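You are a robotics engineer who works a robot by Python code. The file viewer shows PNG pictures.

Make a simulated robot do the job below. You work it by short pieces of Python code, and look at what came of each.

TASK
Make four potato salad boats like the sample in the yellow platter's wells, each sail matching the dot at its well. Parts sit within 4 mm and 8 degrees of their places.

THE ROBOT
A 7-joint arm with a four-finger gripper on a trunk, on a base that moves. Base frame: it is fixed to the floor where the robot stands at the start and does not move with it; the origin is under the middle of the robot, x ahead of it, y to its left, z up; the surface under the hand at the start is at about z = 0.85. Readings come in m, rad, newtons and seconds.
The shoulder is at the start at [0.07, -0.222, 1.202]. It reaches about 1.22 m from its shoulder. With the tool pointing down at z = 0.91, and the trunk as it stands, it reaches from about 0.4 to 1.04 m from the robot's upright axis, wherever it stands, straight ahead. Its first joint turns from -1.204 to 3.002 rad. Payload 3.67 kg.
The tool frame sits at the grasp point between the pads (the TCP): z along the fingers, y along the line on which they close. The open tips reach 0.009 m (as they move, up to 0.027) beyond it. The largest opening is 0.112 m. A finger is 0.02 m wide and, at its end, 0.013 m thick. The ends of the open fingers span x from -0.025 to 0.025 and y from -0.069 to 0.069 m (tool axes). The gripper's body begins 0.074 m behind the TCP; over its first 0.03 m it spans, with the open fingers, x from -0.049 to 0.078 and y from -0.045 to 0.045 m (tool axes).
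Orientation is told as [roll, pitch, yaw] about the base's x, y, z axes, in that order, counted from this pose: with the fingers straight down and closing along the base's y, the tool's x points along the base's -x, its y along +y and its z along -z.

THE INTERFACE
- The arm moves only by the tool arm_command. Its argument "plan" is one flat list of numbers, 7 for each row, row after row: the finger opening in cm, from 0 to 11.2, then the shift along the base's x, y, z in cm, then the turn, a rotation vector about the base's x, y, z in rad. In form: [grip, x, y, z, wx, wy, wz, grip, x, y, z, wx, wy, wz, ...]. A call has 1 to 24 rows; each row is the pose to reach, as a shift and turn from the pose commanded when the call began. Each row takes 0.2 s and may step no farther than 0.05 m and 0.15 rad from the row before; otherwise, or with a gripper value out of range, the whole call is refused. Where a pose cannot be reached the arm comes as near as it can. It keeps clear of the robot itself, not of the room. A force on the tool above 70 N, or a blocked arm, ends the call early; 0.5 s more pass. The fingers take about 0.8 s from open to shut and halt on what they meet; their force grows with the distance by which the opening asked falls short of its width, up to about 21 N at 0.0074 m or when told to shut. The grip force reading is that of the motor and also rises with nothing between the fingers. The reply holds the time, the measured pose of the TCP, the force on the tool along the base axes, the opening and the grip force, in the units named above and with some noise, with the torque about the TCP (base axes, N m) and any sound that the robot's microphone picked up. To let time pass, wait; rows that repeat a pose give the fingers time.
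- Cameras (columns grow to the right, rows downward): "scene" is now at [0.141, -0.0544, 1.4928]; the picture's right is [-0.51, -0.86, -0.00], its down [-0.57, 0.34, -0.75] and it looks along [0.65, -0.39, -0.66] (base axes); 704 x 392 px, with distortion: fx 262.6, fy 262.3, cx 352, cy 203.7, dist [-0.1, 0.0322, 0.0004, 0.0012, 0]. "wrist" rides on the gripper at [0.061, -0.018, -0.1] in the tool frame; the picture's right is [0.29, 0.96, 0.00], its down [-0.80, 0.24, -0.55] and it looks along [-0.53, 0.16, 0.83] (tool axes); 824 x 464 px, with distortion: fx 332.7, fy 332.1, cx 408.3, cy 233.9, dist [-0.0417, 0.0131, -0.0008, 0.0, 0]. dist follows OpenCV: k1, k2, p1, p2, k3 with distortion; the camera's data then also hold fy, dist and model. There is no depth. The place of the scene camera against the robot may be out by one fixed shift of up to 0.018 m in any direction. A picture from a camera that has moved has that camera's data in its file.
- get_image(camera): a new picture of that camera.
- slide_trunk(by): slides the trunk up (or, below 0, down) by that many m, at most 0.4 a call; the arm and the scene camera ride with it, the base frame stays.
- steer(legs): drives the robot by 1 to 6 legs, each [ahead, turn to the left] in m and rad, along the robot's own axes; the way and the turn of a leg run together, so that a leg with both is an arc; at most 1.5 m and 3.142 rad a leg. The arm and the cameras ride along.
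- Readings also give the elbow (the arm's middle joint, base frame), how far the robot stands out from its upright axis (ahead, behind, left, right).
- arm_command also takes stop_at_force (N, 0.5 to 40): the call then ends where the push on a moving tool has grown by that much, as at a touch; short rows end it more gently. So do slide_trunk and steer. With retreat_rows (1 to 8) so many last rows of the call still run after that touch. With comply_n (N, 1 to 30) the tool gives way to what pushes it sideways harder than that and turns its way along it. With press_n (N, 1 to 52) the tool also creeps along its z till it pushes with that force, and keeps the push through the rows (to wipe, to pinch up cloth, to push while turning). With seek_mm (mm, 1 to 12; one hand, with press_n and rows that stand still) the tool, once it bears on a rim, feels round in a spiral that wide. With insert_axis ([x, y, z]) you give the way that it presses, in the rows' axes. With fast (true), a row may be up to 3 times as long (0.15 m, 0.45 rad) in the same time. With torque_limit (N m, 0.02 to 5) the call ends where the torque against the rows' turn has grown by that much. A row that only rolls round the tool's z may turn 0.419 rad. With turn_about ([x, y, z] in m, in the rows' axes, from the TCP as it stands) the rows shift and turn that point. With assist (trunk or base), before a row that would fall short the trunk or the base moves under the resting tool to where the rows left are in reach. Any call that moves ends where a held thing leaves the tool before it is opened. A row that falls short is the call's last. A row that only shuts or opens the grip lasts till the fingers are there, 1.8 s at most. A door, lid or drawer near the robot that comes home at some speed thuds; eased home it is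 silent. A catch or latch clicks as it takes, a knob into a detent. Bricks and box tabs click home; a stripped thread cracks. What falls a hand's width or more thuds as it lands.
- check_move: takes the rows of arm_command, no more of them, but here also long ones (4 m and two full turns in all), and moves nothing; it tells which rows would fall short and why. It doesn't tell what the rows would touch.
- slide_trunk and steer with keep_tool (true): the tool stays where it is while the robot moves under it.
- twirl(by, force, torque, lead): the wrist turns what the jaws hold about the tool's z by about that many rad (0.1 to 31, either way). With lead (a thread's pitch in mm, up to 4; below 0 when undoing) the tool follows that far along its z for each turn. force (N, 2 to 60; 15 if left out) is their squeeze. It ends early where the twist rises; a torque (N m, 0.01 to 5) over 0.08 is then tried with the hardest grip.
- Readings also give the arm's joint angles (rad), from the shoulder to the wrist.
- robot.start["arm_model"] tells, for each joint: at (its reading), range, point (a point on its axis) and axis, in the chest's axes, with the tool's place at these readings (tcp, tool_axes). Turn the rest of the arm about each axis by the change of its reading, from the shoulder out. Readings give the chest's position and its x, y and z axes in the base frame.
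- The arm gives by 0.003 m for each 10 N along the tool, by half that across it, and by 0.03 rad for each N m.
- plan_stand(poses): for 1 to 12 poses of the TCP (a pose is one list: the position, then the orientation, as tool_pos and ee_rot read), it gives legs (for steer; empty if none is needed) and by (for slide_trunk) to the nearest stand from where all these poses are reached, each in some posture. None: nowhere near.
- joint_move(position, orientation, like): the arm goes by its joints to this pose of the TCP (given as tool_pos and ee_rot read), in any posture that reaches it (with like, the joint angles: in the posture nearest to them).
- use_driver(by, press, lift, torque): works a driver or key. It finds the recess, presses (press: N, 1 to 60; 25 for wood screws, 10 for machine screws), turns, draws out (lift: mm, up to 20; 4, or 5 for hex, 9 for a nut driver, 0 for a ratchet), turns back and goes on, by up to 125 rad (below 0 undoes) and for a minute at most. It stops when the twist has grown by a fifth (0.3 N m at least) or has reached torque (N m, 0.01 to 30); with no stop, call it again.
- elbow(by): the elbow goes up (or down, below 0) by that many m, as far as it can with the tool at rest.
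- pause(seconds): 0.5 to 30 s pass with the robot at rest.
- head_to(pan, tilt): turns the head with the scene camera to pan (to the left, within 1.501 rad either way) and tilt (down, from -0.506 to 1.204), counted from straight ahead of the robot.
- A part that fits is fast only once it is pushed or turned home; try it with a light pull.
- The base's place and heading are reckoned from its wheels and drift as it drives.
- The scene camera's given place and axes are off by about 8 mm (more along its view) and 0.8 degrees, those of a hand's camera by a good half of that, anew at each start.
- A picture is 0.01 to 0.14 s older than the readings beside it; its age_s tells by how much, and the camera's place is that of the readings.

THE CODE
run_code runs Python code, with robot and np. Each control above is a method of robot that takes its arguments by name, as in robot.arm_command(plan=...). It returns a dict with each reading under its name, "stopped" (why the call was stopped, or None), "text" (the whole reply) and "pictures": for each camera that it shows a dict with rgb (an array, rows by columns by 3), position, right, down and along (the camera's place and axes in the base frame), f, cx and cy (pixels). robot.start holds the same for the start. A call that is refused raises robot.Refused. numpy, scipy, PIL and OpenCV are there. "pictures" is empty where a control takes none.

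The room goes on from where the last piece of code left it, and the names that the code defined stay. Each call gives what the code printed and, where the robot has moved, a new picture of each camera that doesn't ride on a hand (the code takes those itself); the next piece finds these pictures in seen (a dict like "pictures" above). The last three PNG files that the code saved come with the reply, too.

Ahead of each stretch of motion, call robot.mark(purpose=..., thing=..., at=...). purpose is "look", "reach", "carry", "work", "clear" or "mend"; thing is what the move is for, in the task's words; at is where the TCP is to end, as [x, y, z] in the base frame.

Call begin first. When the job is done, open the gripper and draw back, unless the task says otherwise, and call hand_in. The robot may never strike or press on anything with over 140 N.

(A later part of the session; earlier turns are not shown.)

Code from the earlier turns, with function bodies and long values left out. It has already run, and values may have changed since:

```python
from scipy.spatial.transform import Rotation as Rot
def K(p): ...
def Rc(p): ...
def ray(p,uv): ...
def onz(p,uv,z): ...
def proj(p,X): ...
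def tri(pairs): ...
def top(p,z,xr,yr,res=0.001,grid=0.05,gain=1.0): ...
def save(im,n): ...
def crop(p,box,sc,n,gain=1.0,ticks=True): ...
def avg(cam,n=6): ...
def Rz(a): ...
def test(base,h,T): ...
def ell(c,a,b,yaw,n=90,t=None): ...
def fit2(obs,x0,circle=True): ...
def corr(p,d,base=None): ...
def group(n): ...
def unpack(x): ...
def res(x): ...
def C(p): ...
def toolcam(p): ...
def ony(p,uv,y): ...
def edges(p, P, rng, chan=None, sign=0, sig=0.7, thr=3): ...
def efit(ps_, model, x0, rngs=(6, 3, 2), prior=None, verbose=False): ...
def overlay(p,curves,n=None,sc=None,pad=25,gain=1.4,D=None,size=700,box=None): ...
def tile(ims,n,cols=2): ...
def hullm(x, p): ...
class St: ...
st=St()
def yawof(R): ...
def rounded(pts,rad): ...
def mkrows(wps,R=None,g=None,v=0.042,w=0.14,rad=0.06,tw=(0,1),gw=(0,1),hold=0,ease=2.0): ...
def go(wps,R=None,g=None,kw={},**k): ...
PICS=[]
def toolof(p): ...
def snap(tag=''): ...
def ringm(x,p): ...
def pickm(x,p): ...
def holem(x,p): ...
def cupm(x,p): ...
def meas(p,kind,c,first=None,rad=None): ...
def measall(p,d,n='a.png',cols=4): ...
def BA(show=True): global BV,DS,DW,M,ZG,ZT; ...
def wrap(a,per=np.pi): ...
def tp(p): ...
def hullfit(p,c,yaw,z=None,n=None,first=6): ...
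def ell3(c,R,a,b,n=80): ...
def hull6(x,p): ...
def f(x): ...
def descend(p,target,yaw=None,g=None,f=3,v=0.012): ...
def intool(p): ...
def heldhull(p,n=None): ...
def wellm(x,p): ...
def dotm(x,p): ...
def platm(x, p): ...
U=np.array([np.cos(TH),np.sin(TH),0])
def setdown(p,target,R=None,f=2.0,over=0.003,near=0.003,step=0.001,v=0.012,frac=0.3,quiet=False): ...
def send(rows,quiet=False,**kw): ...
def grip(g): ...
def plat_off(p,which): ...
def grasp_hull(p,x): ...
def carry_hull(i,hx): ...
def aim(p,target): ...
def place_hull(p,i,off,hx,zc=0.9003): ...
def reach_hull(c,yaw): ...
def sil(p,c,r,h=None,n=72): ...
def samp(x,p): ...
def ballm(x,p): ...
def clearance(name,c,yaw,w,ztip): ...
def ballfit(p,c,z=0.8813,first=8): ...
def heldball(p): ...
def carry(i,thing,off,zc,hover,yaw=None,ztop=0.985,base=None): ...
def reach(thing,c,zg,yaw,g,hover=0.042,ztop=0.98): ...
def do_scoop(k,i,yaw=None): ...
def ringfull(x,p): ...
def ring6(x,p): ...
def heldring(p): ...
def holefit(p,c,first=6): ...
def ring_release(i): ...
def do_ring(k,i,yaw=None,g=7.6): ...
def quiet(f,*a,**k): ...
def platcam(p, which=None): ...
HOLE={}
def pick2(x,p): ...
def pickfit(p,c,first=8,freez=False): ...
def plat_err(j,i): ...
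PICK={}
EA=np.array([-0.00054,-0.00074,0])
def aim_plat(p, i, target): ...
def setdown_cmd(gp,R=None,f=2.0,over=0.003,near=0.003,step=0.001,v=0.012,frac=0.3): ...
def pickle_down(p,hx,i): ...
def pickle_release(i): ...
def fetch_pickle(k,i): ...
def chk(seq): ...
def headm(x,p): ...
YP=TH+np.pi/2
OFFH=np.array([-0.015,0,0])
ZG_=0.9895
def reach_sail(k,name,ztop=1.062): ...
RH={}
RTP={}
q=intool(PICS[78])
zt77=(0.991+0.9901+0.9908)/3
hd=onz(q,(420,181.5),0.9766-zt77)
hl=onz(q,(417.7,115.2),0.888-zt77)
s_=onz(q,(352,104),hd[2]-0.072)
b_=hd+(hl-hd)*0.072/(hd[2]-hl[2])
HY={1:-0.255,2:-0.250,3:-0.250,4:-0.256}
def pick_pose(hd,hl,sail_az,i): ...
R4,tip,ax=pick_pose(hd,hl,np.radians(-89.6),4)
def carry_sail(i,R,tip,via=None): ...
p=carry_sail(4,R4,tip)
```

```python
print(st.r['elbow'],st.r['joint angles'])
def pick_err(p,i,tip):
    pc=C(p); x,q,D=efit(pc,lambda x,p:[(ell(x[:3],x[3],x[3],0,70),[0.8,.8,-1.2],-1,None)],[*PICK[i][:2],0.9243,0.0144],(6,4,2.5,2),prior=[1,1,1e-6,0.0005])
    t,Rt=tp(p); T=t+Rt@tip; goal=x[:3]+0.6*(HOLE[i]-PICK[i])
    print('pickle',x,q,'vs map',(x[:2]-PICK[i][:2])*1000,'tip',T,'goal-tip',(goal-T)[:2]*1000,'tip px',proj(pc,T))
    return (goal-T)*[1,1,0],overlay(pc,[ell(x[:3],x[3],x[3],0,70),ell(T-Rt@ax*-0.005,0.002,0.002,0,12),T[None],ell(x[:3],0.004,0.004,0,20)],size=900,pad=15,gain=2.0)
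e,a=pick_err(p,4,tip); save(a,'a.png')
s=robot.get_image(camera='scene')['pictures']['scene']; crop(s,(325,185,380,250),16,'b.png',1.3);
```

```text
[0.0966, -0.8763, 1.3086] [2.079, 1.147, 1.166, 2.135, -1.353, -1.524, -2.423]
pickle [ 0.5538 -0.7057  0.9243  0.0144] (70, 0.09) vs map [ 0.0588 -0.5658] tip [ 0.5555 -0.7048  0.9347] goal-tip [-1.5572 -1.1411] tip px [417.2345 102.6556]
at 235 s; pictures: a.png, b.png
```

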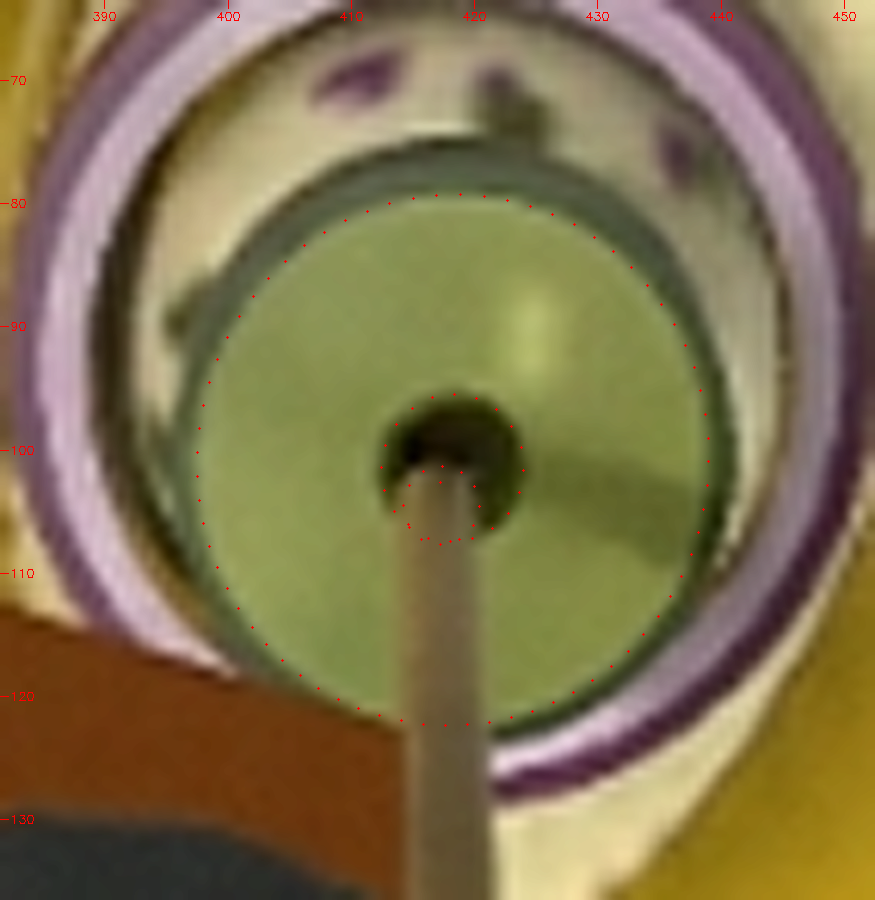

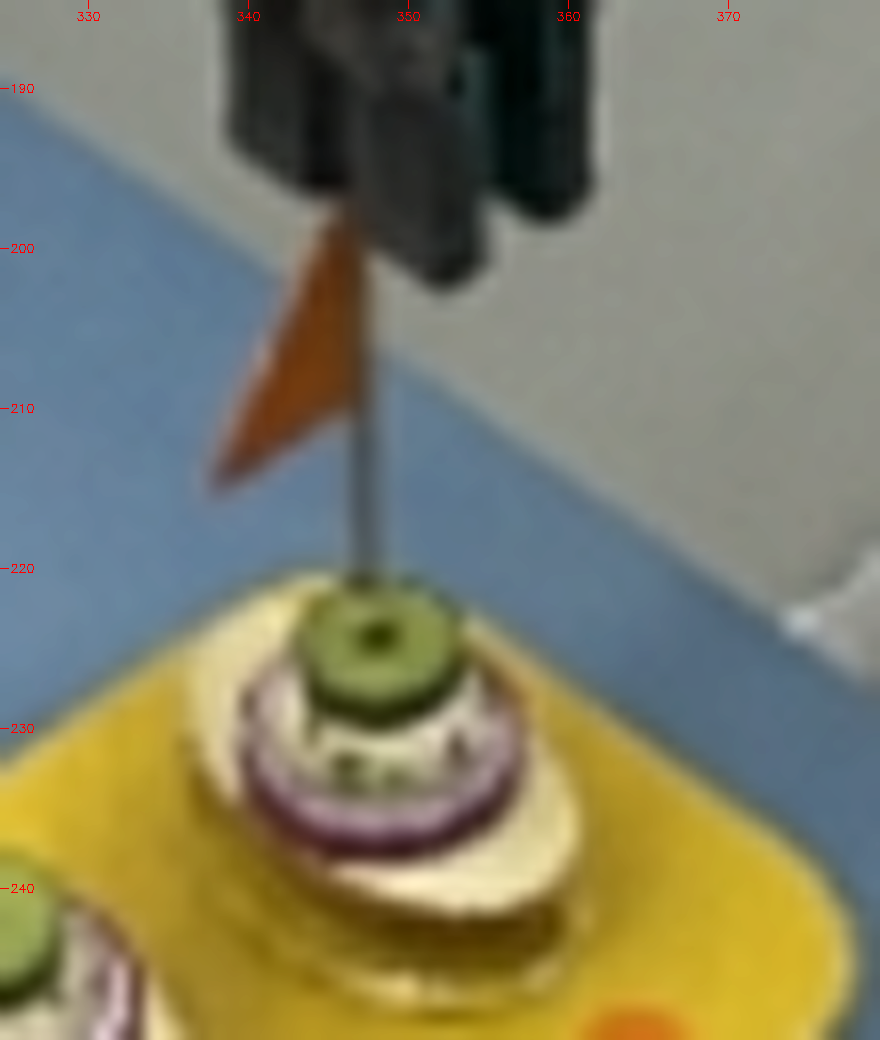

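```python
robot.mark(purpose='work',thing='orange sail',at=[st.p[0]-0.0015,st.p[1]-0.0013,1.0174])
d=np.array([-0.0015,-0.0013,0]); 
r=go([st.p+d+[0,0,-0.004],st.p+d+[0,0,-0.016]],v=0.003,ease=1.0,rad=0.002,kw=dict(stop_at_force=1.8))
p=snap('tip in'); e,a=pick_err(p,4,tip)
s=robot.get_image(camera='scene')['pictures']['scene']; tile([a,crop(s,(325,185,380,250),13,None,1.3)],'a.png')
```

```text
t 237.3 n 7 cmd [ 0.541  -0.7024  1.0523] 2.862 got [0.5405, -0.7032, 1.053] [-0.007, -0.015, 2.864] F [-0.4, 0.4, -0.7] w 0.0118 14.5  []
pic 80 tip in tool from cam [ 0.5415 -0.702   1.0528] [-0.0064 -0.0159  2.8618]
pickle [ 0.5536 -0.7044  0.9243  0.0144] (63, 0.09) vs map [-0.1534  0.6895] tip [ 0.5532 -0.7056  0.9195] goal-tip [0.5136 0.9174] tip px [417.2383 102.6454]
at 237 s; pictures: scene, a.png
```

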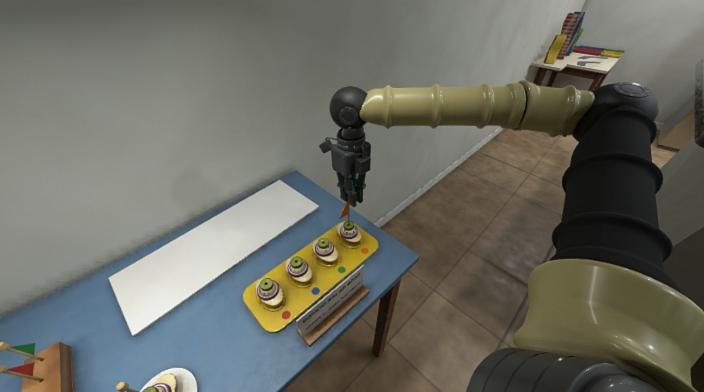

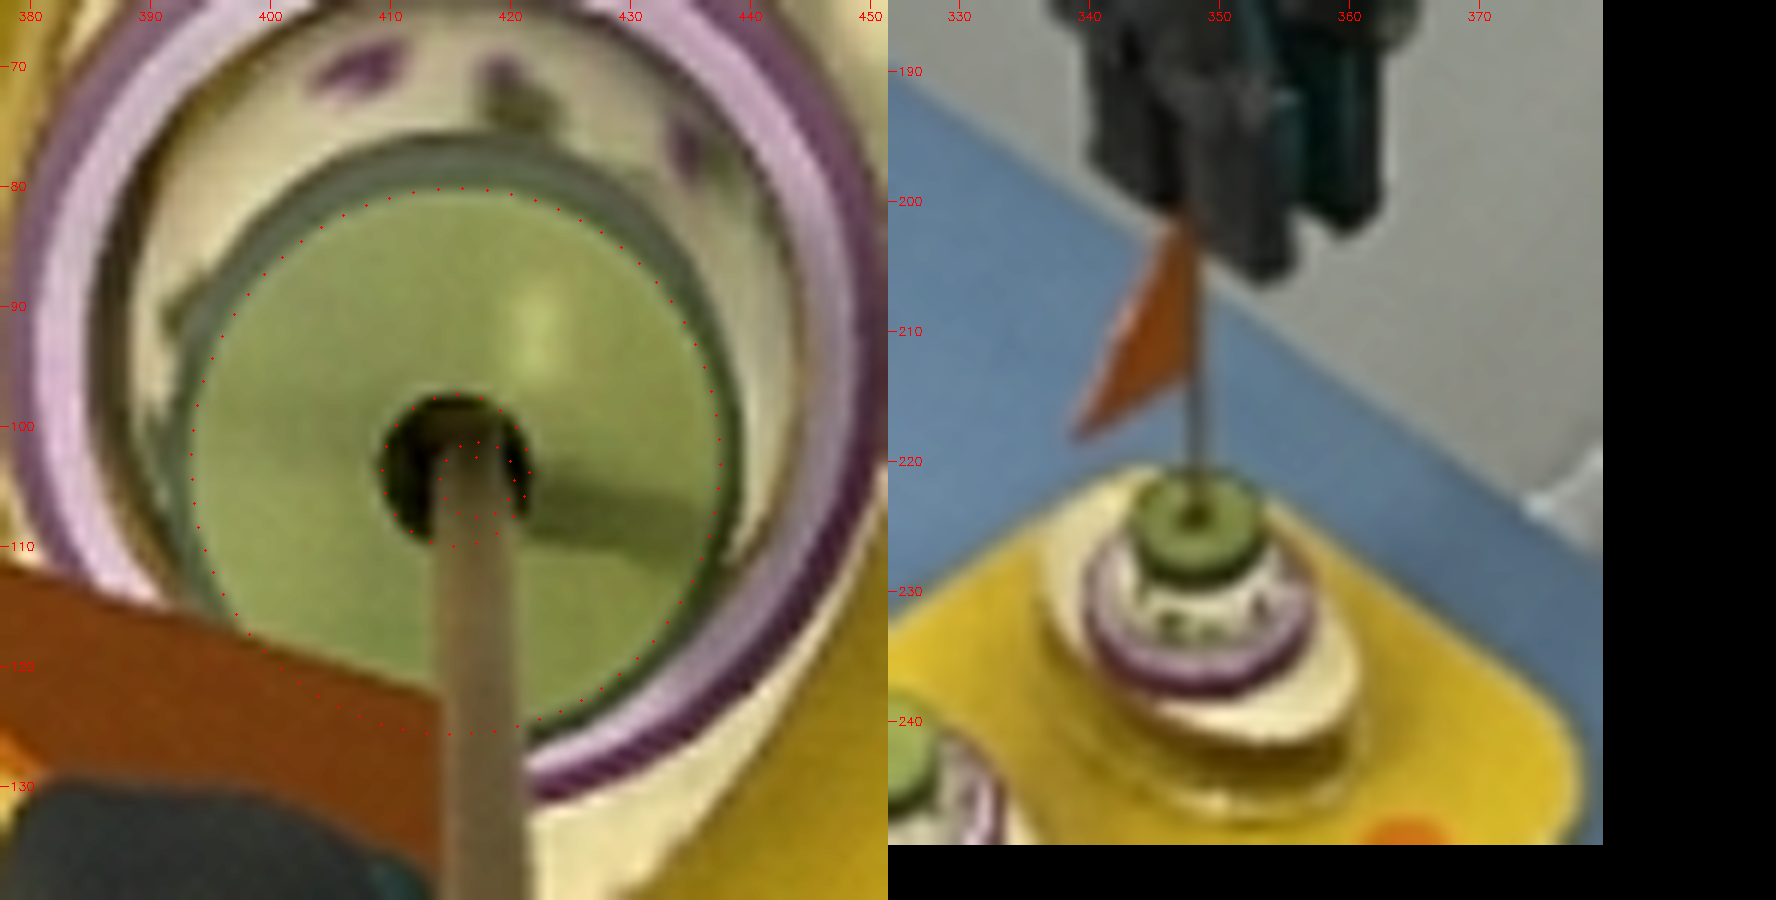

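```python
def insert(d,zc,f=2.2,near=0.003,over=0.004):
    a=st.p+d; rows=[]; z=st.p[2]
    zs=[]
    while z>zc+near+1e-6:
        z=max(z-(0.002 if len(zs)<4 else 0.0045),zc+near); zs.append(z)
    zs+=list(zc+near-0.001*np.arange(1,int(round((near+over)/0.001))+1))
    for k,z in enumerate(zs): rows.append([st.g,*(d[:2]*100*min(1,(k+1)/2)),(z-st.p[2])*100,0,0,0])
    return send(rows,stop_at_force=f)
r=insert(np.array([0.0003,0.0003,0]),1.0174); print(r['torque'])
p=snap('inserted'); a=crop(p,(330,40,500,210),5,None,1.8)
s=robot.get_image(camera='scene')['pictures']['scene']; tile([a,crop(s,(325,185,380,250),13,None,1.3)],'a.png')
```

```text
t 241.0 n 17 cmd [ 0.5413 -0.7021  1.0176] 2.862 got [0.5414, -0.7021, 1.0176] [-0.006, -0.013, 2.863] F [0.0, -1.0, 1.4] w 0.0118 13.8 STOP:stopped in row 16: the force on the tool changed by as much  []
[0.03, 0.04, 0.0]
pic 81 inserted tool from cam [ 0.5425 -0.7012  1.0168] [-0.0061 -0.0113  2.8619]
at 241 s; pictures: scene, a.png
```

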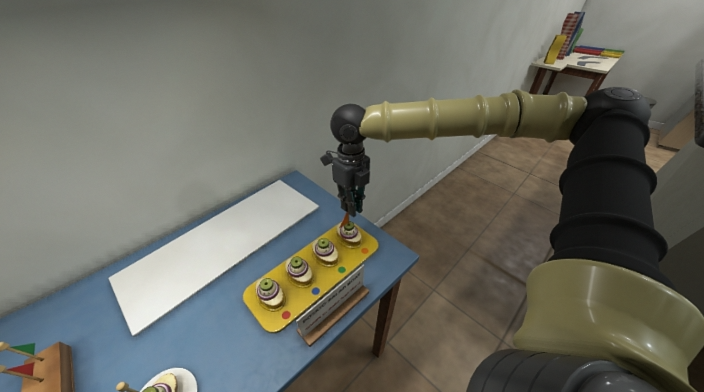

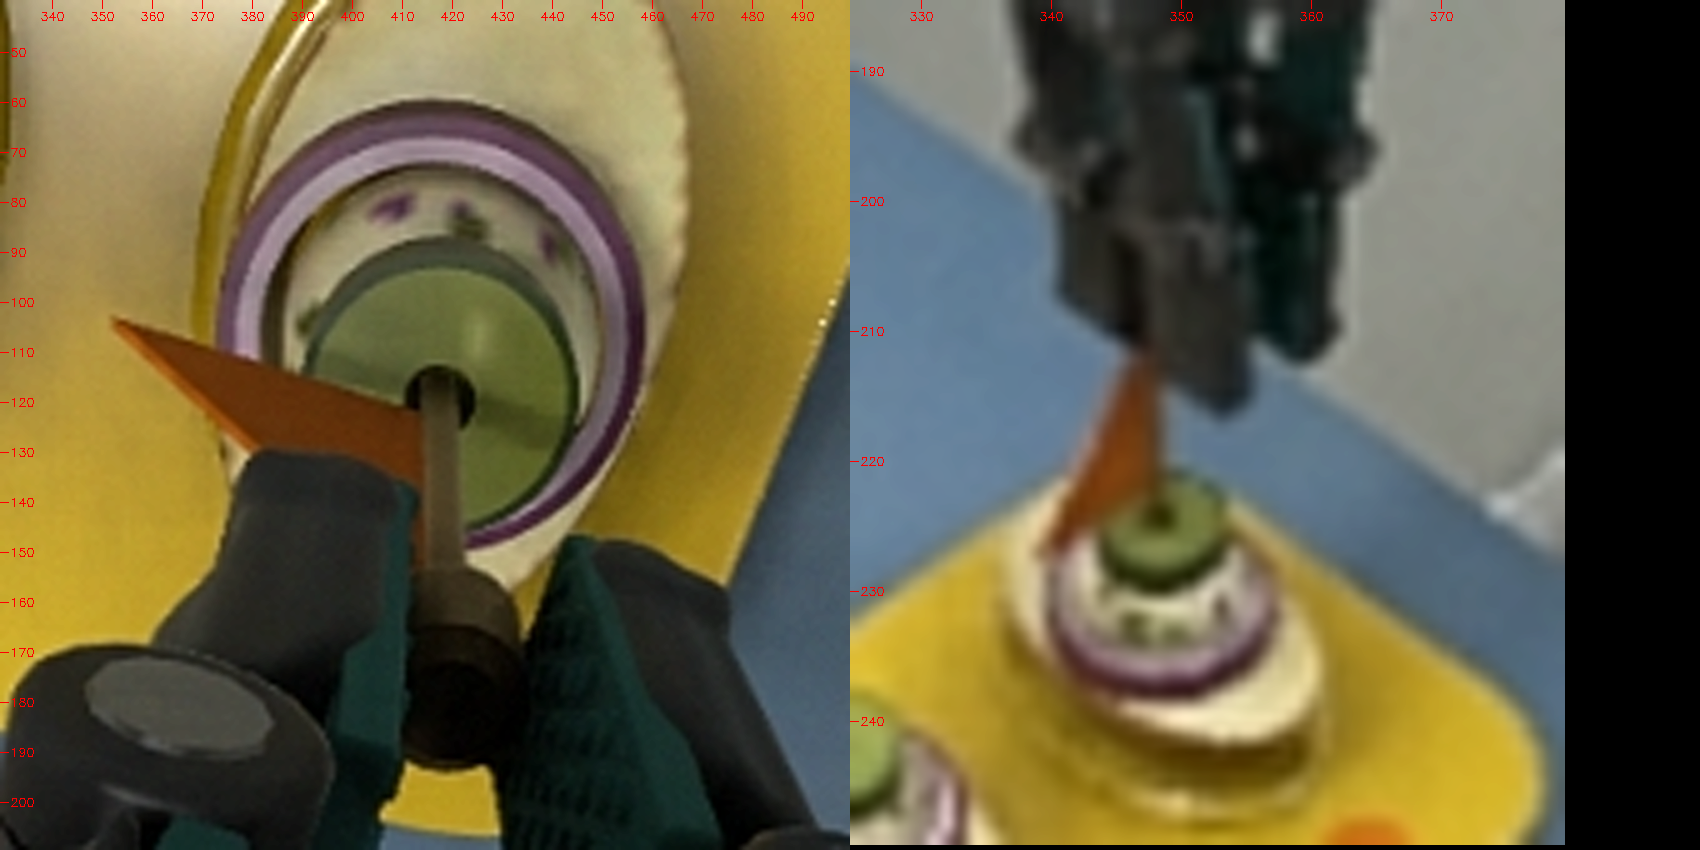

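```python
robot.mark(purpose='clear',thing='orange sail',at=[st.p[0],st.p[1],1.07])
grip(3.2)
p=snap('orange released'); a=crop(p,(330,40,500,210),5,None,2.2)
s=robot.get_image(camera='scene')['pictures']['scene']; tile([a,crop(s,(325,185,380,250),13,None,1.3)],'a.png')
```

```text
t 241.7 n 1 cmd [ 0.5413 -0.7021  1.0176] 2.862 got [0.5414, -0.7021, 1.0176] [-0.006, -0.013, 2.863] F [0.3, 0.1, 0.7] w 0.0318 0.0  []
pic 82 orange released tool from cam [ 0.5425 -0.7012  1.0169] [-0.0068 -0.0115  2.8619]
at 242 s; pictures: scene, a.png
```

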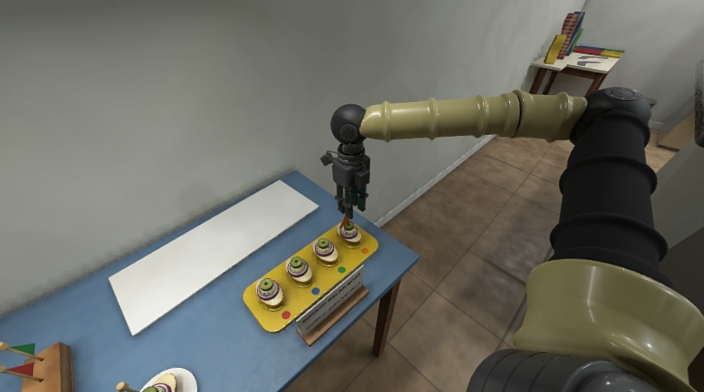

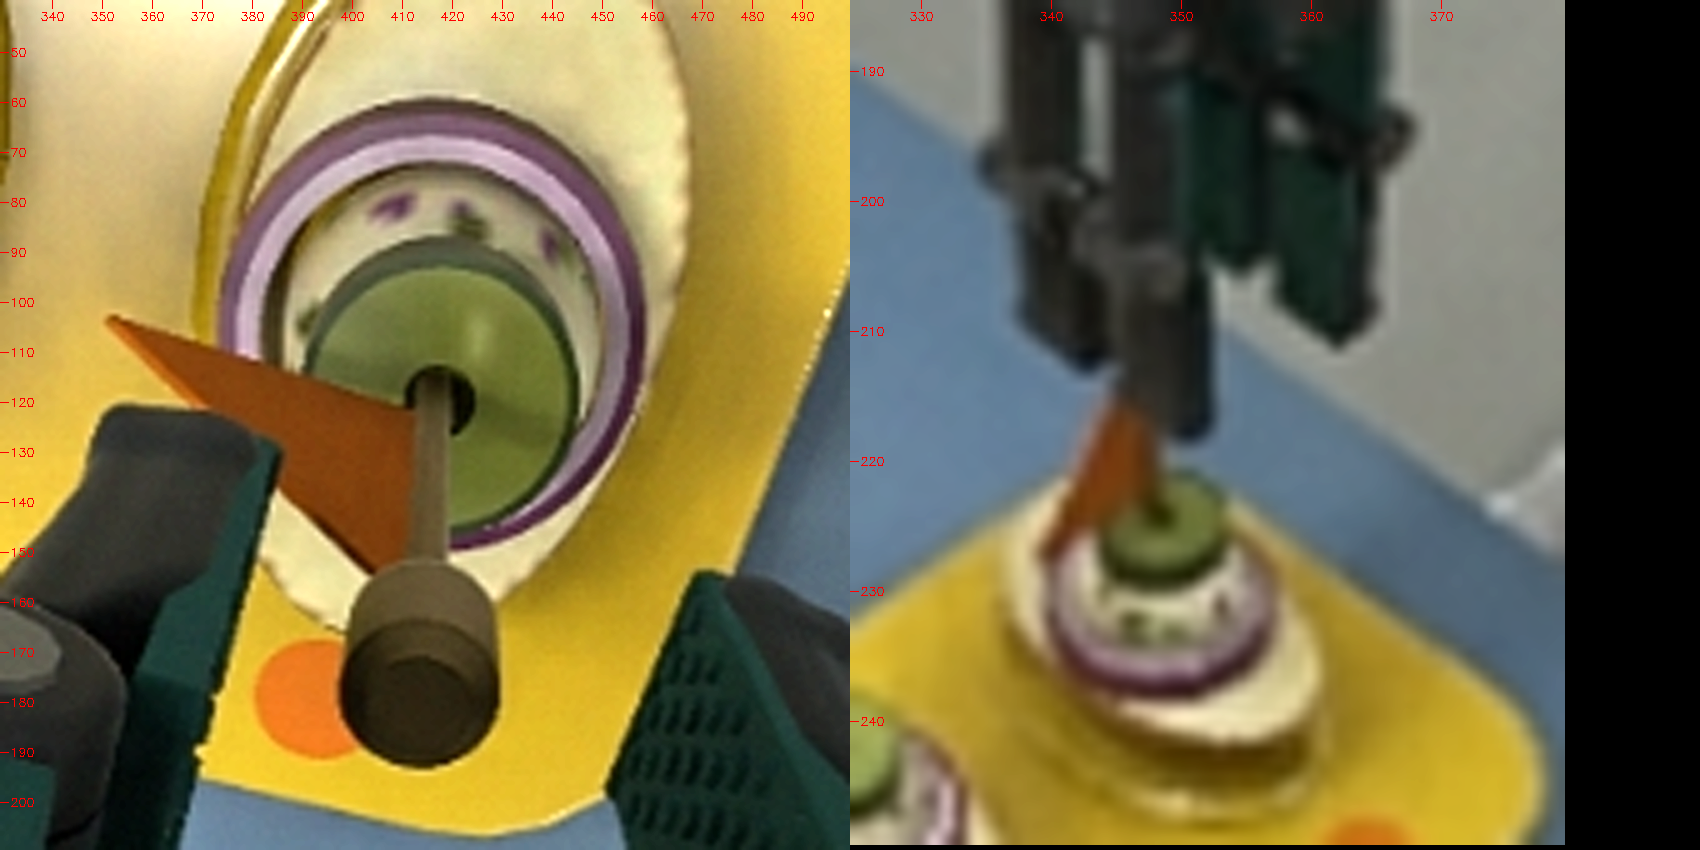

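```python
def headfit(p,c,first=7):
    def m(x,p):
        t=np.linspace(0,2*np.pi,48,endpoint=False); d=p['position'][:2]-x[:2]; a=np.arctan2(d[1],d[0]); far=np.cos(t-a)<0.15
        return [(ell([x[0],x[1],x[2]-0.0018],0.006,0.006,0,48),None,0,far)]
    x,q,D=efit(p,m,c,(first,4,2.5,2),prior=[1,1,1e-6]); print('head',x,q)
    return x,q,overlay(p,[m(x,p)[0][0],ell(x,0.0037,0.0037,0,20)],D=D[0],size=500,pad=25,gain=2)
for k in 'GRO': x,q,_=headfit(C(PICS[76]),RTP[k],3); print(k,(x-RTP[k])*1000)
def reach_sail(k,name,ztop=1.075):
    c=RH[k]-Rz(YP)@OFFH
    robot.mark(purpose='reach',thing=name+' sail',at=[c[0],c[1],ZG_])
    go([[st.p[0],st.p[1],ztop],[c[0],c[1],ztop],[c[0],c[1],1.024]],YP,3.2,rad=0.035,tw=(0.12,0.88),gw=(0.3,0.6),v=0.043,ease=3)
    p=snap(name+' hover'); crop(p,(0,0,824,464),1.5,'a.png',1.5); pc=C(p)
    x,q,a=headfit(pc,RTP[k]); hole=RH[k]+(x-RTP[k]); print('shift',(x-RTP[k])*1000)
    b=overlay(pc,[ell(hole,0.00315,0.00315,0,20),ell(x,0.0037,0.0037,0,20)],size=700,pad=25,gain=2); tile([a,b],'b.png')
    return p,hole
p,hole=reach_sail('G','green')
```

```text
head [ 0.9325 -0.0503  0.9766] (30, 0.11)
G [ 0.1111  0.2367 -0.    ]
head [ 0.8834 -0.0379  0.9766] (29, 0.09)
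R [-0.0747  0.0599 -0.    ]
head [ 0.8344 -0.0253  0.9766] (30, 0.08)
O [-0.0274  0.1096  0.    ]
t 247.5 n 23 cmd [ 0.9307 -0.0348  1.024 ] 1.329 got [0.9312, -0.0351, 1.0241] [-0.005, 0.0, 1.33] F [0.4, -0.5, 0.1] w 0.0318 0.1  []
pic 83 green hover tool from cam [ 0.9304 -0.0349  1.0235] [-0.0048  0.0013  1.3281]
head [ 0.931  -0.0499  0.9766] (29, 0.14)
shift [-1.321   0.6013  0.    ]
at 248 s; pictures: scene, a.png, b.png
```

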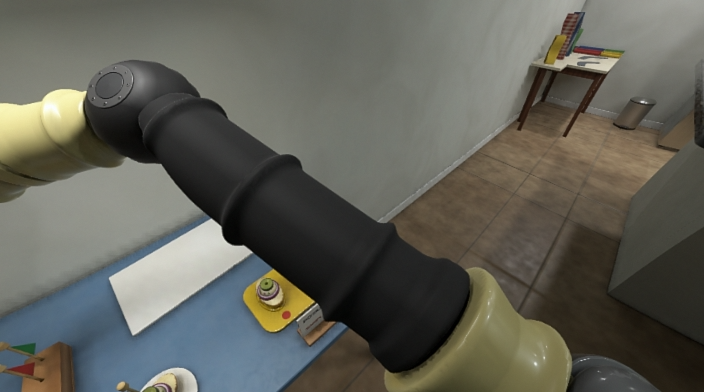

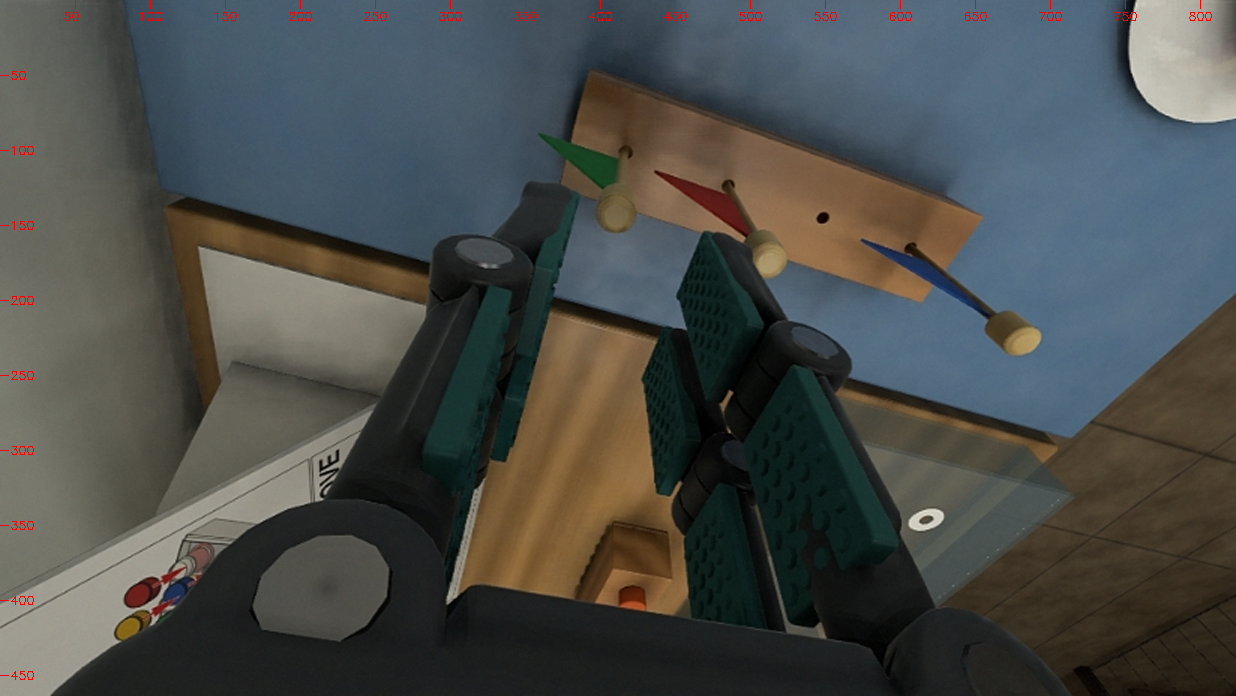

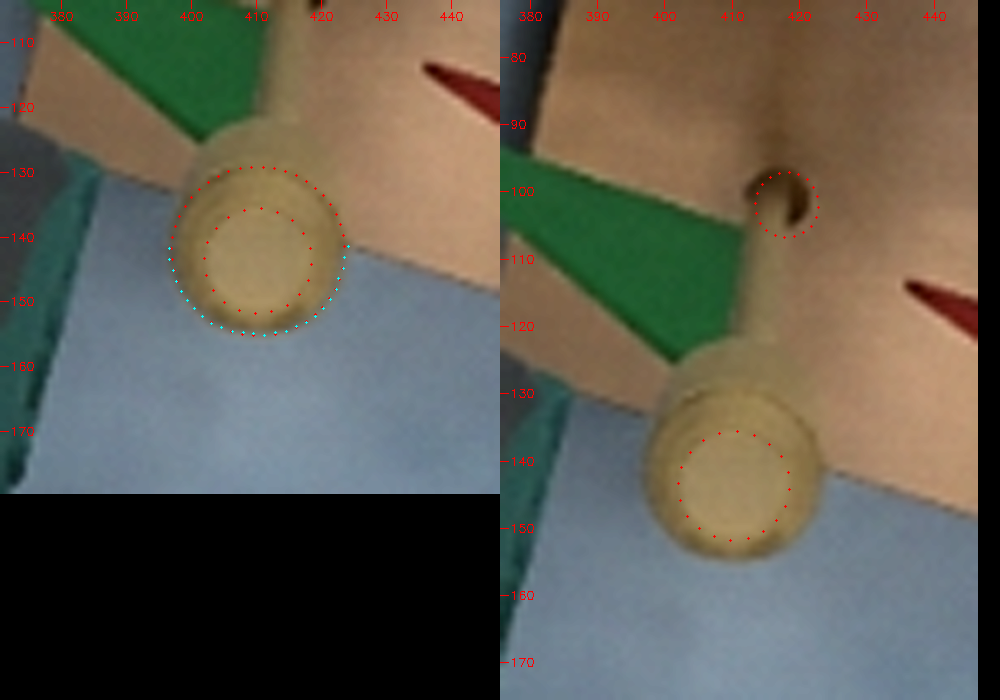

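```python
def take_sail(p,hole,name,i):
    t,Rt=tp(p); tg=hole-Rt@OFFH; tg[2]=ZG_
    r=descend(p,tg,f=2.5); assert not r['stopped']
    r=grip(0.55); assert 0.0105<r['grip_width']<0.0135
    pa=snap(name+' held'); za=(tp(pa)[0][2]+r['tool_pos'][2]+st.log[-2][2]['tool_pos'][2])/3
    robot.mark(purpose='carry',thing=name+' sail',at=[HOLE[i][0]-0.015*U[0],HOLE[i][1]-0.015*U[1],1.017])
    r=go([st.p+[0,0,0.046]],v=0.012,ease=1.0,kw=dict(stop_at_force=5)); assert not r['stopped']
    pb=snap(name+' out')
    tile([crop(pa,(340,85,450,200),7,None,2.0),crop(pb,(340,85,450,200),7,None,2.0)],'a.png'); print(za)
    return pa,pb,za
hole=onz(C(p),(416.8,101),0.888); pa,pb,za=take_sail(p,hole,'green',3)
```

```text
t 249.4 n 4 cmd [ 0.9307 -0.0348  0.9895] 1.329 got [0.93, -0.0362, 0.9893] [-0.005, 0.002, 1.331] F [0.8, 0.0, 0.0] w 0.0318 0.2  []
t 250.1 n 1 cmd [ 0.9307 -0.0348  0.9895] 1.329 got [0.9304, -0.0363, 0.9889] [-0.003, 0.002, 1.331] F [-0.3, 1.1, 0.3] w 0.012 14.2  []
pic 84 green held tool from cam [ 0.9324 -0.0358  0.9888] [-0.0063  0.002   1.3316]
t 252.5 n 5 cmd [ 0.9307 -0.0348  1.0355] 1.329 got [0.9294, -0.0354, 1.0357] [-0.003, 0.0, 1.331] F [0.2, -0.1, 0.1] w 0.012 13.8  []
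pic 85 green out tool from cam [ 0.9311 -0.0346  1.0364] [-0.0029  0.0011  1.3289]
0.9889879753136289
at 252 s; pictures: scene, a.png
```

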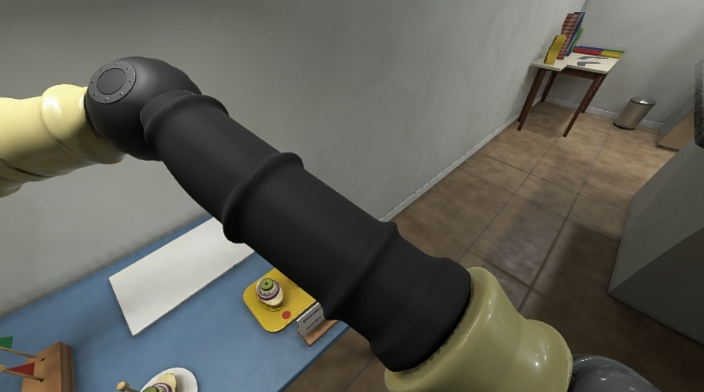

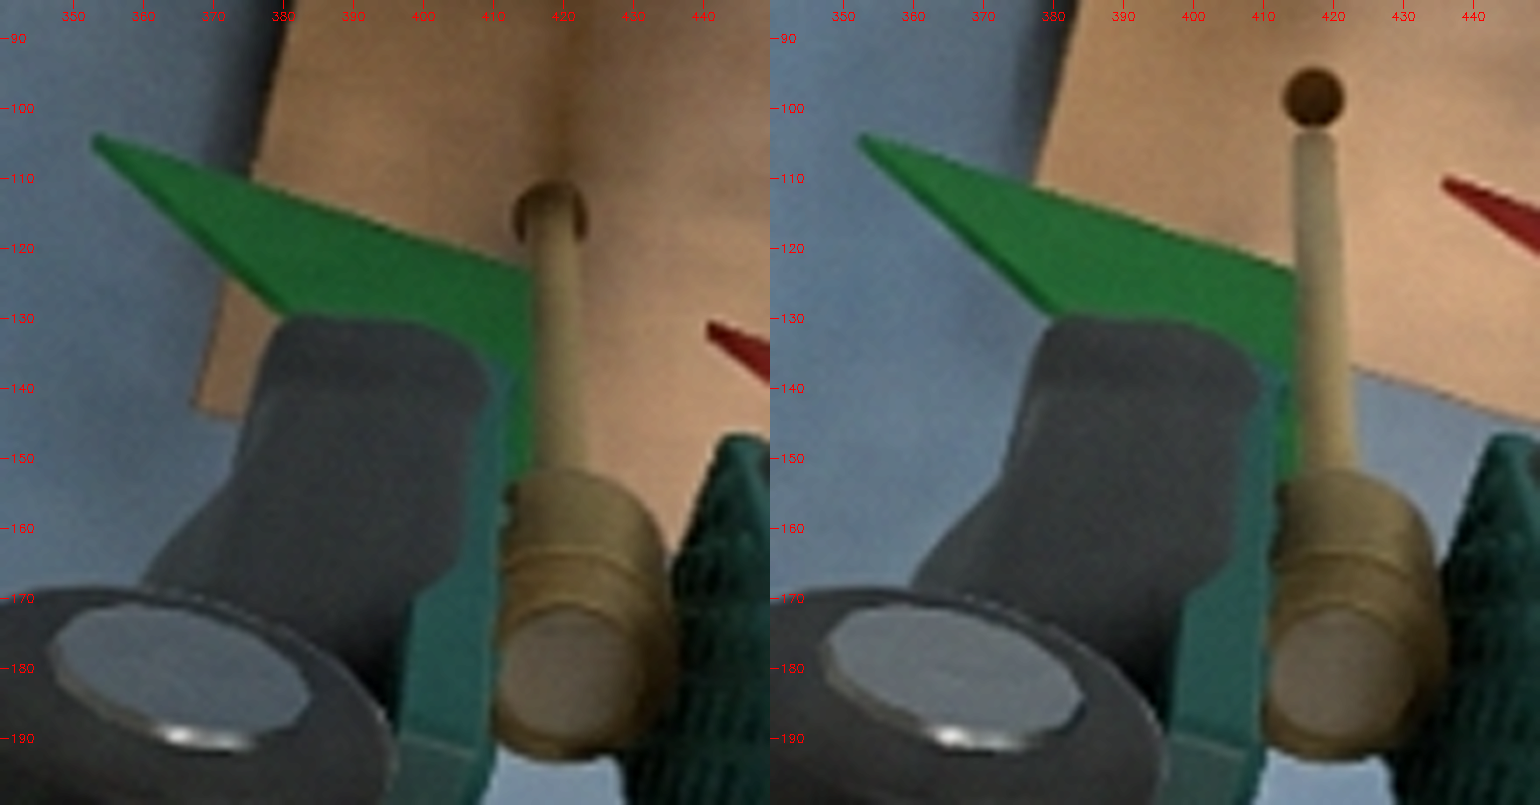

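```python
def inhand(pb,za,hpx,epx,spx):
    q=intool(pb); hd=onz(q,hpx,0.9766-za); en=onz(q,epx,hd[2]-0.114)
    b_=hd+(en-hd)*0.072/0.114; s_=onz(q,spx,hd[2]-0.072); az=np.arctan2(*(s_-b_)[1::-1]); print(hd,en,np.degrees(az),np.linalg.norm((s_-b_)[:2]))
    return hd,en,az
hd,en,az=inhand(pb,za,(420.8,180.7),(417.2,105.6),(352,104.2))
R3,tip,ax=pick_pose(hd,en,az,3); print(tip,ax)
p=carry_sail(3,R3,tip); e,a=pick_err(p,3,tip); print(st.r['elbow'])
s=robot.get_image(camera='scene')['pictures']['scene']; tile([a,crop(s,(300,200,355,265),13,None,1.3)],'b.png')
```

```text
[-0.0137  0.0002 -0.0124] [-0.014   0.001  -0.1264] -89.77793950950347 0.03653095147121341
[-0.014   0.0011 -0.1314] [ 0.0025 -0.0078  1.    ]
t 257.4 n 22 cmd [ 0.565  -0.6092  1.0667] 2.871 got [0.5651, -0.6115, 1.0659] [-0.006, -0.001, 2.871] F [-0.6, 0.8, -0.3] w 0.012 13.5  []
pic 86 sail over 3 tool from cam [ 0.5663 -0.6091  1.0658] [-0.0086 -0.0022  2.8704]
pickle [ 0.5791 -0.6099  0.9243  0.0143] (71, 0.11) vs map [0.9578 3.186 ] tip [ 0.5795 -0.6127  0.9344] goal-tip [-1.0319  2.3166] tip px [417.1244 103.7843]
[0.1616, -0.8677, 1.3244]
at 257 s; pictures: scene, a.png, b.png
```

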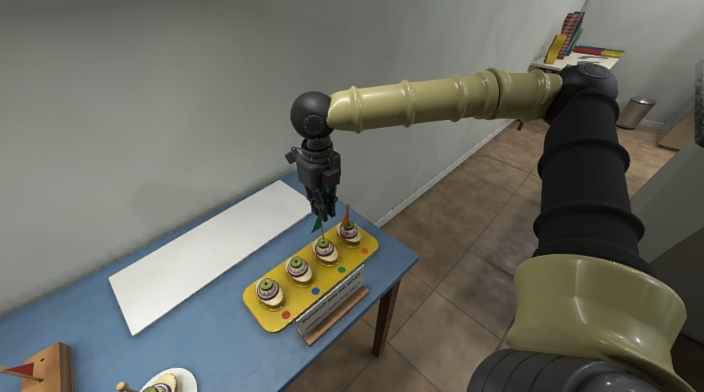

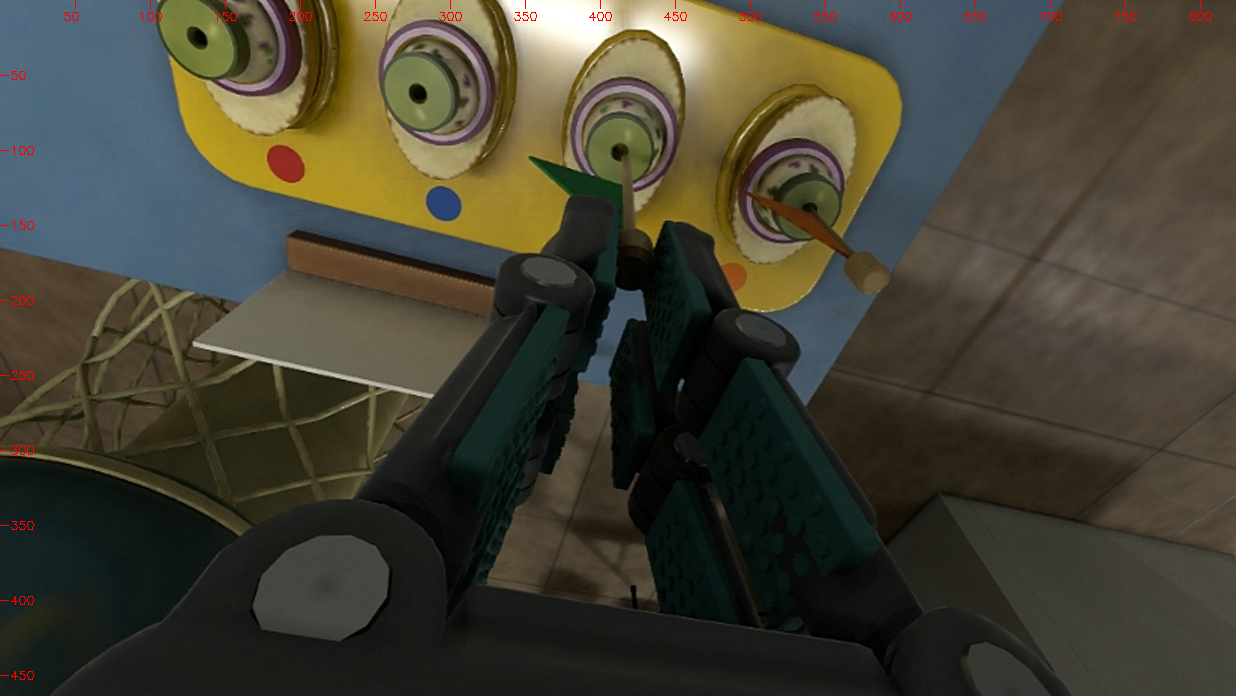

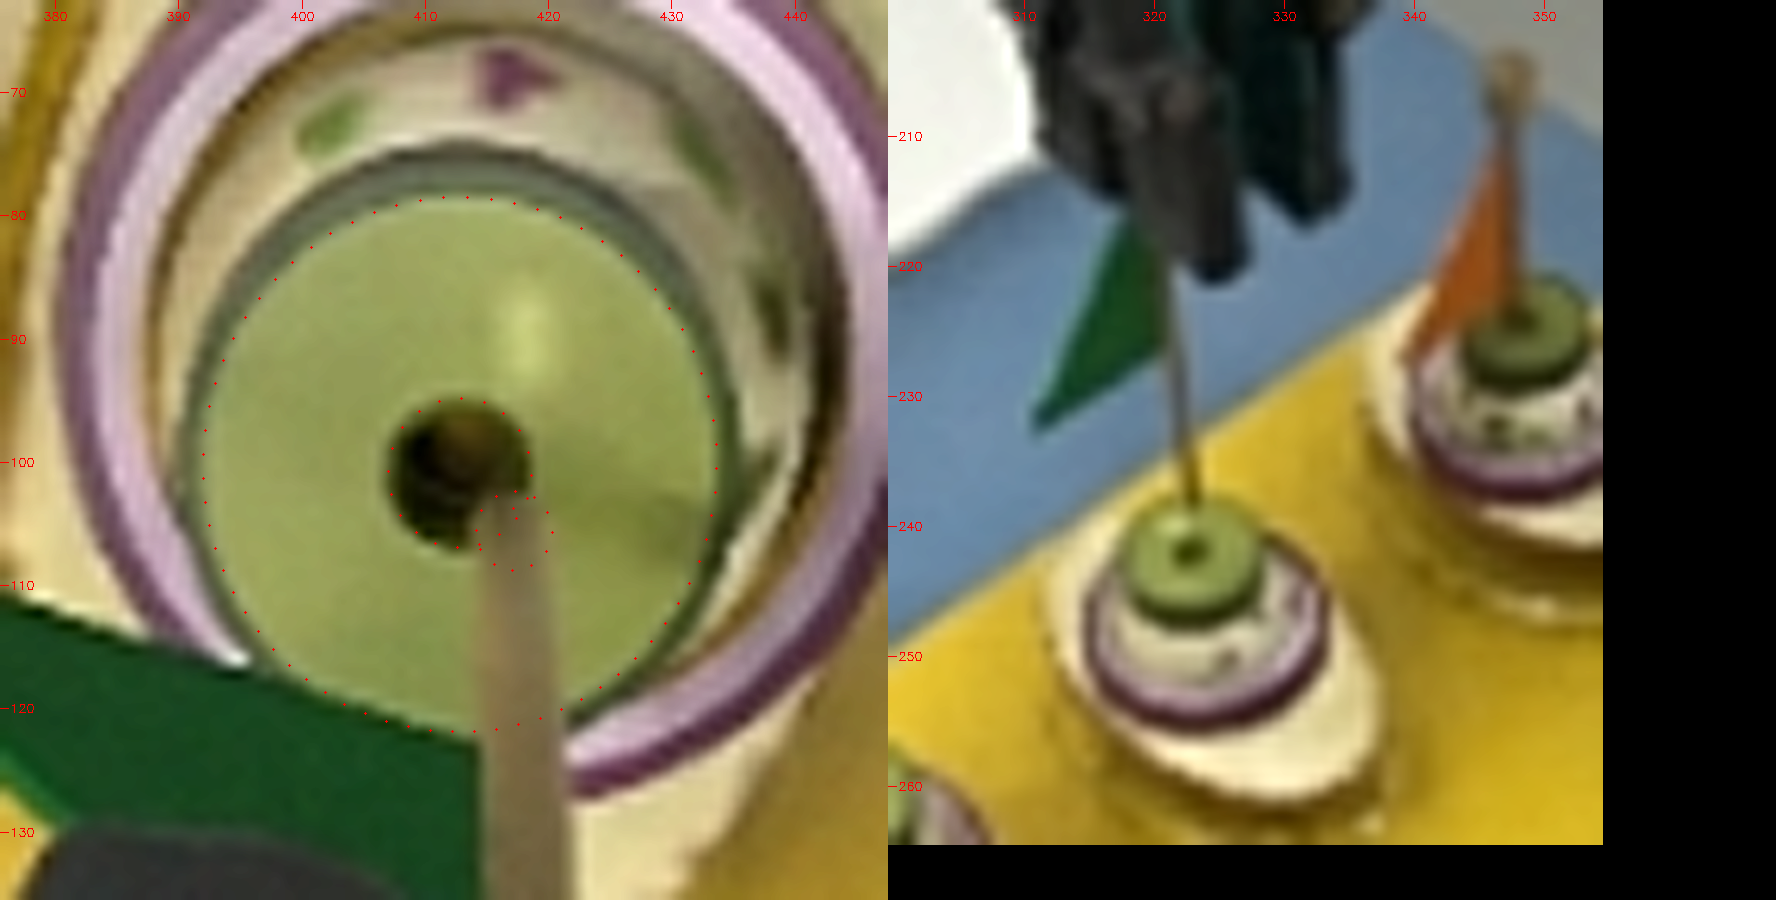

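```python
def enter(e,i,name,tip,gain=0.8):
    zc=1.0031-(tip[2]+0.119); d=e*gain
    robot.mark(purpose='work',thing=name+' sail',at=[st.p[0]+d[0],st.p[1]+d[1],zc])
    r=go([st.p+d+[0,0,-0.004],st.p+d+[0,0,-0.016]],v=0.003,ease=1.0,rad=0.002,kw=dict(stop_at_force=1.8))
    p=snap('tip in'); e,a=pick_err(p,i,tip); save(a,'a.png')
    assert not r['stopped'] and np.linalg.norm(e)<0.0016
    r=insert(e*0.6,zc); p=snap('inserted'); b=crop(p,(330,40,500,210),4,None,1.8); save(b,'b.png')
    assert r['stopped'] and st.p[2]<zc+0.002
    robot.mark(purpose='clear',thing=name+' sail',at=[st.p[0],st.p[1],1.07])
    grip(3.2); p=snap(name+' released'); tile([b,crop(p,(330,40,500,210),4,None,2.0)],'b.png')
enter(e,3,'green',tip)
```

```text
t 259.3 n 7 cmd [ 0.5641 -0.6073  1.0507] 2.871 got [0.5645, -0.6095, 1.0498] [-0.006, -0.003, 2.871] F [0.4, 1.2, 0.0] w 0.012 13.3  []
pic 87 tip in tool from cam [ 0.5641 -0.6072  1.0496] [-0.0092 -0.0021  2.8701]
pickle [ 0.5774 -0.6104  0.9243  0.0143] (62, 0.11) vs map [-0.7903  2.6304] tip [ 0.5773 -0.6108  0.9182] goal-tip [-0.54   -0.1714] tip px [417.1595 103.7739]
t 262.7 n 17 cmd [ 0.5638 -0.6074  1.0163] 2.871 got [0.5646, -0.6092, 1.0163] [-0.006, -0.001, 2.871] F [-0.4, -0.3, 0.3] w 0.012 13.9 STOP:stopped in row 15: the force on the tool changed by as much  []
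pic 88 inserted tool from cam [ 0.5652 -0.6075  1.0151] [-0.0069 -0.0003  2.871 ]
t 263.4 n 1 cmd [ 0.5638 -0.6074  1.0163] 2.871 got [0.5647, -0.6088, 1.0167] [-0.006, 0.001, 2.871] F [-0.1, 0.1, 0.1] w 0.032 0.0  []
pic 89 green released tool from cam [ 0.5653 -0.6071  1.0156] [-0.0067  0.0001  2.871 ]
at 263 s; pictures: scene, a.png, b.png
```

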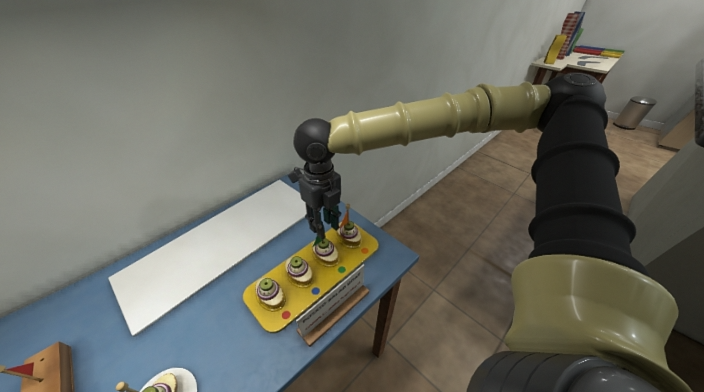

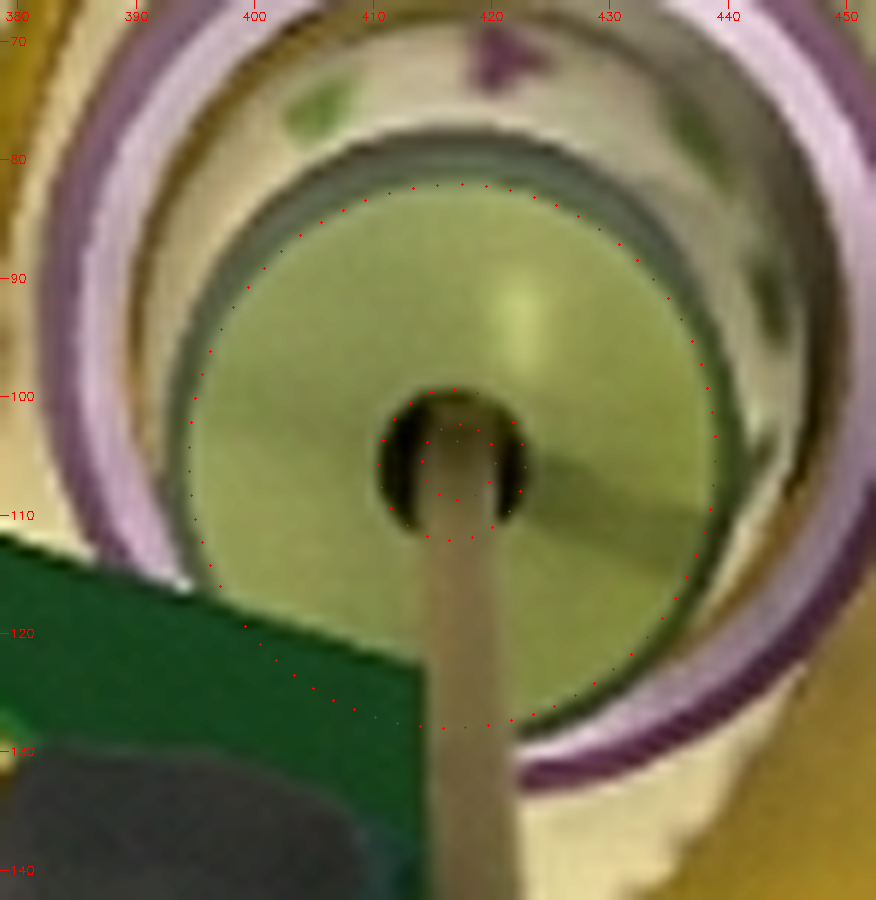

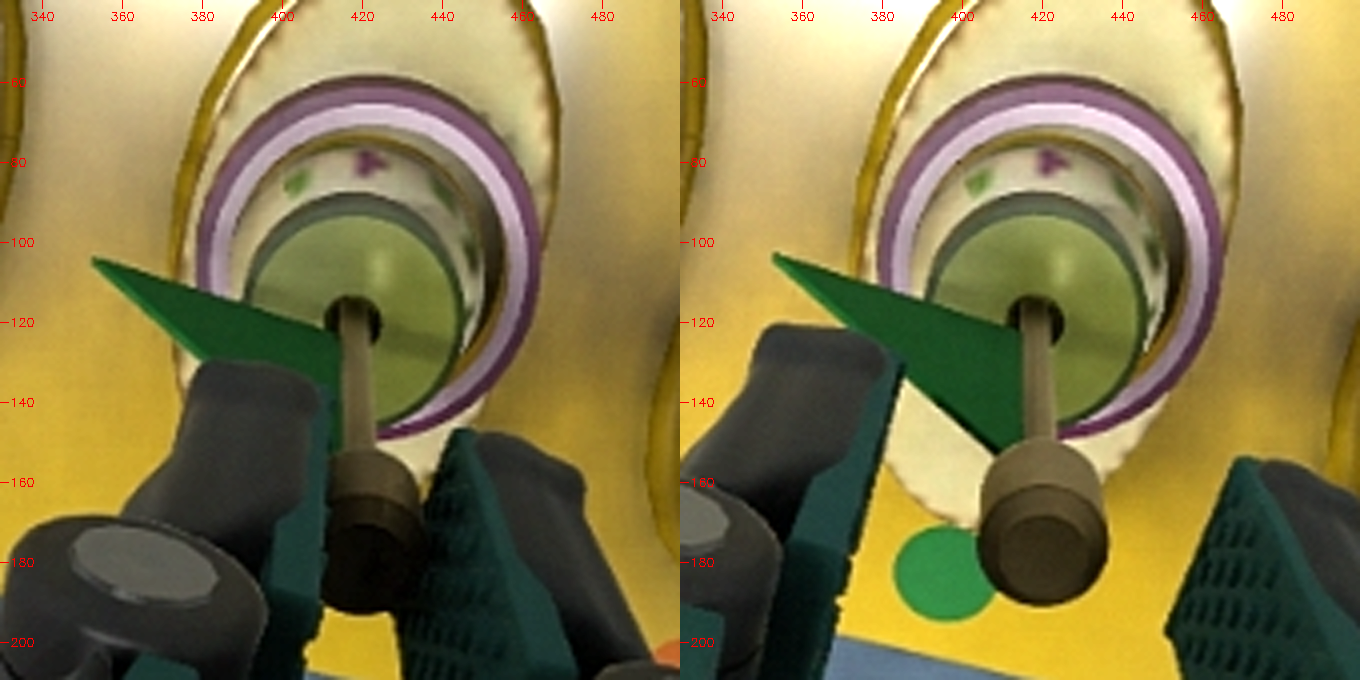

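```python
p,hole=reach_sail('B','blue')
```

```text
t 268.1 n 21 cmd [0.7854 0.0017 1.024 ] 1.329 got [0.7856, 0.0005, 1.0239] [0.0, 0.002, 1.33] F [-0.2, 0.9, 0.0] w 0.032 0.0  []
pic 90 blue hover tool from cam [0.7862 0.0014 1.0223] [-0.0016  0.0011  1.3287]
head [ 0.7861 -0.0132  0.9766] (29, 0.08)
shift [ 1.4028  0.4727 -0.    ]
at 268 s; pictures: scene, a.png, b.png
```

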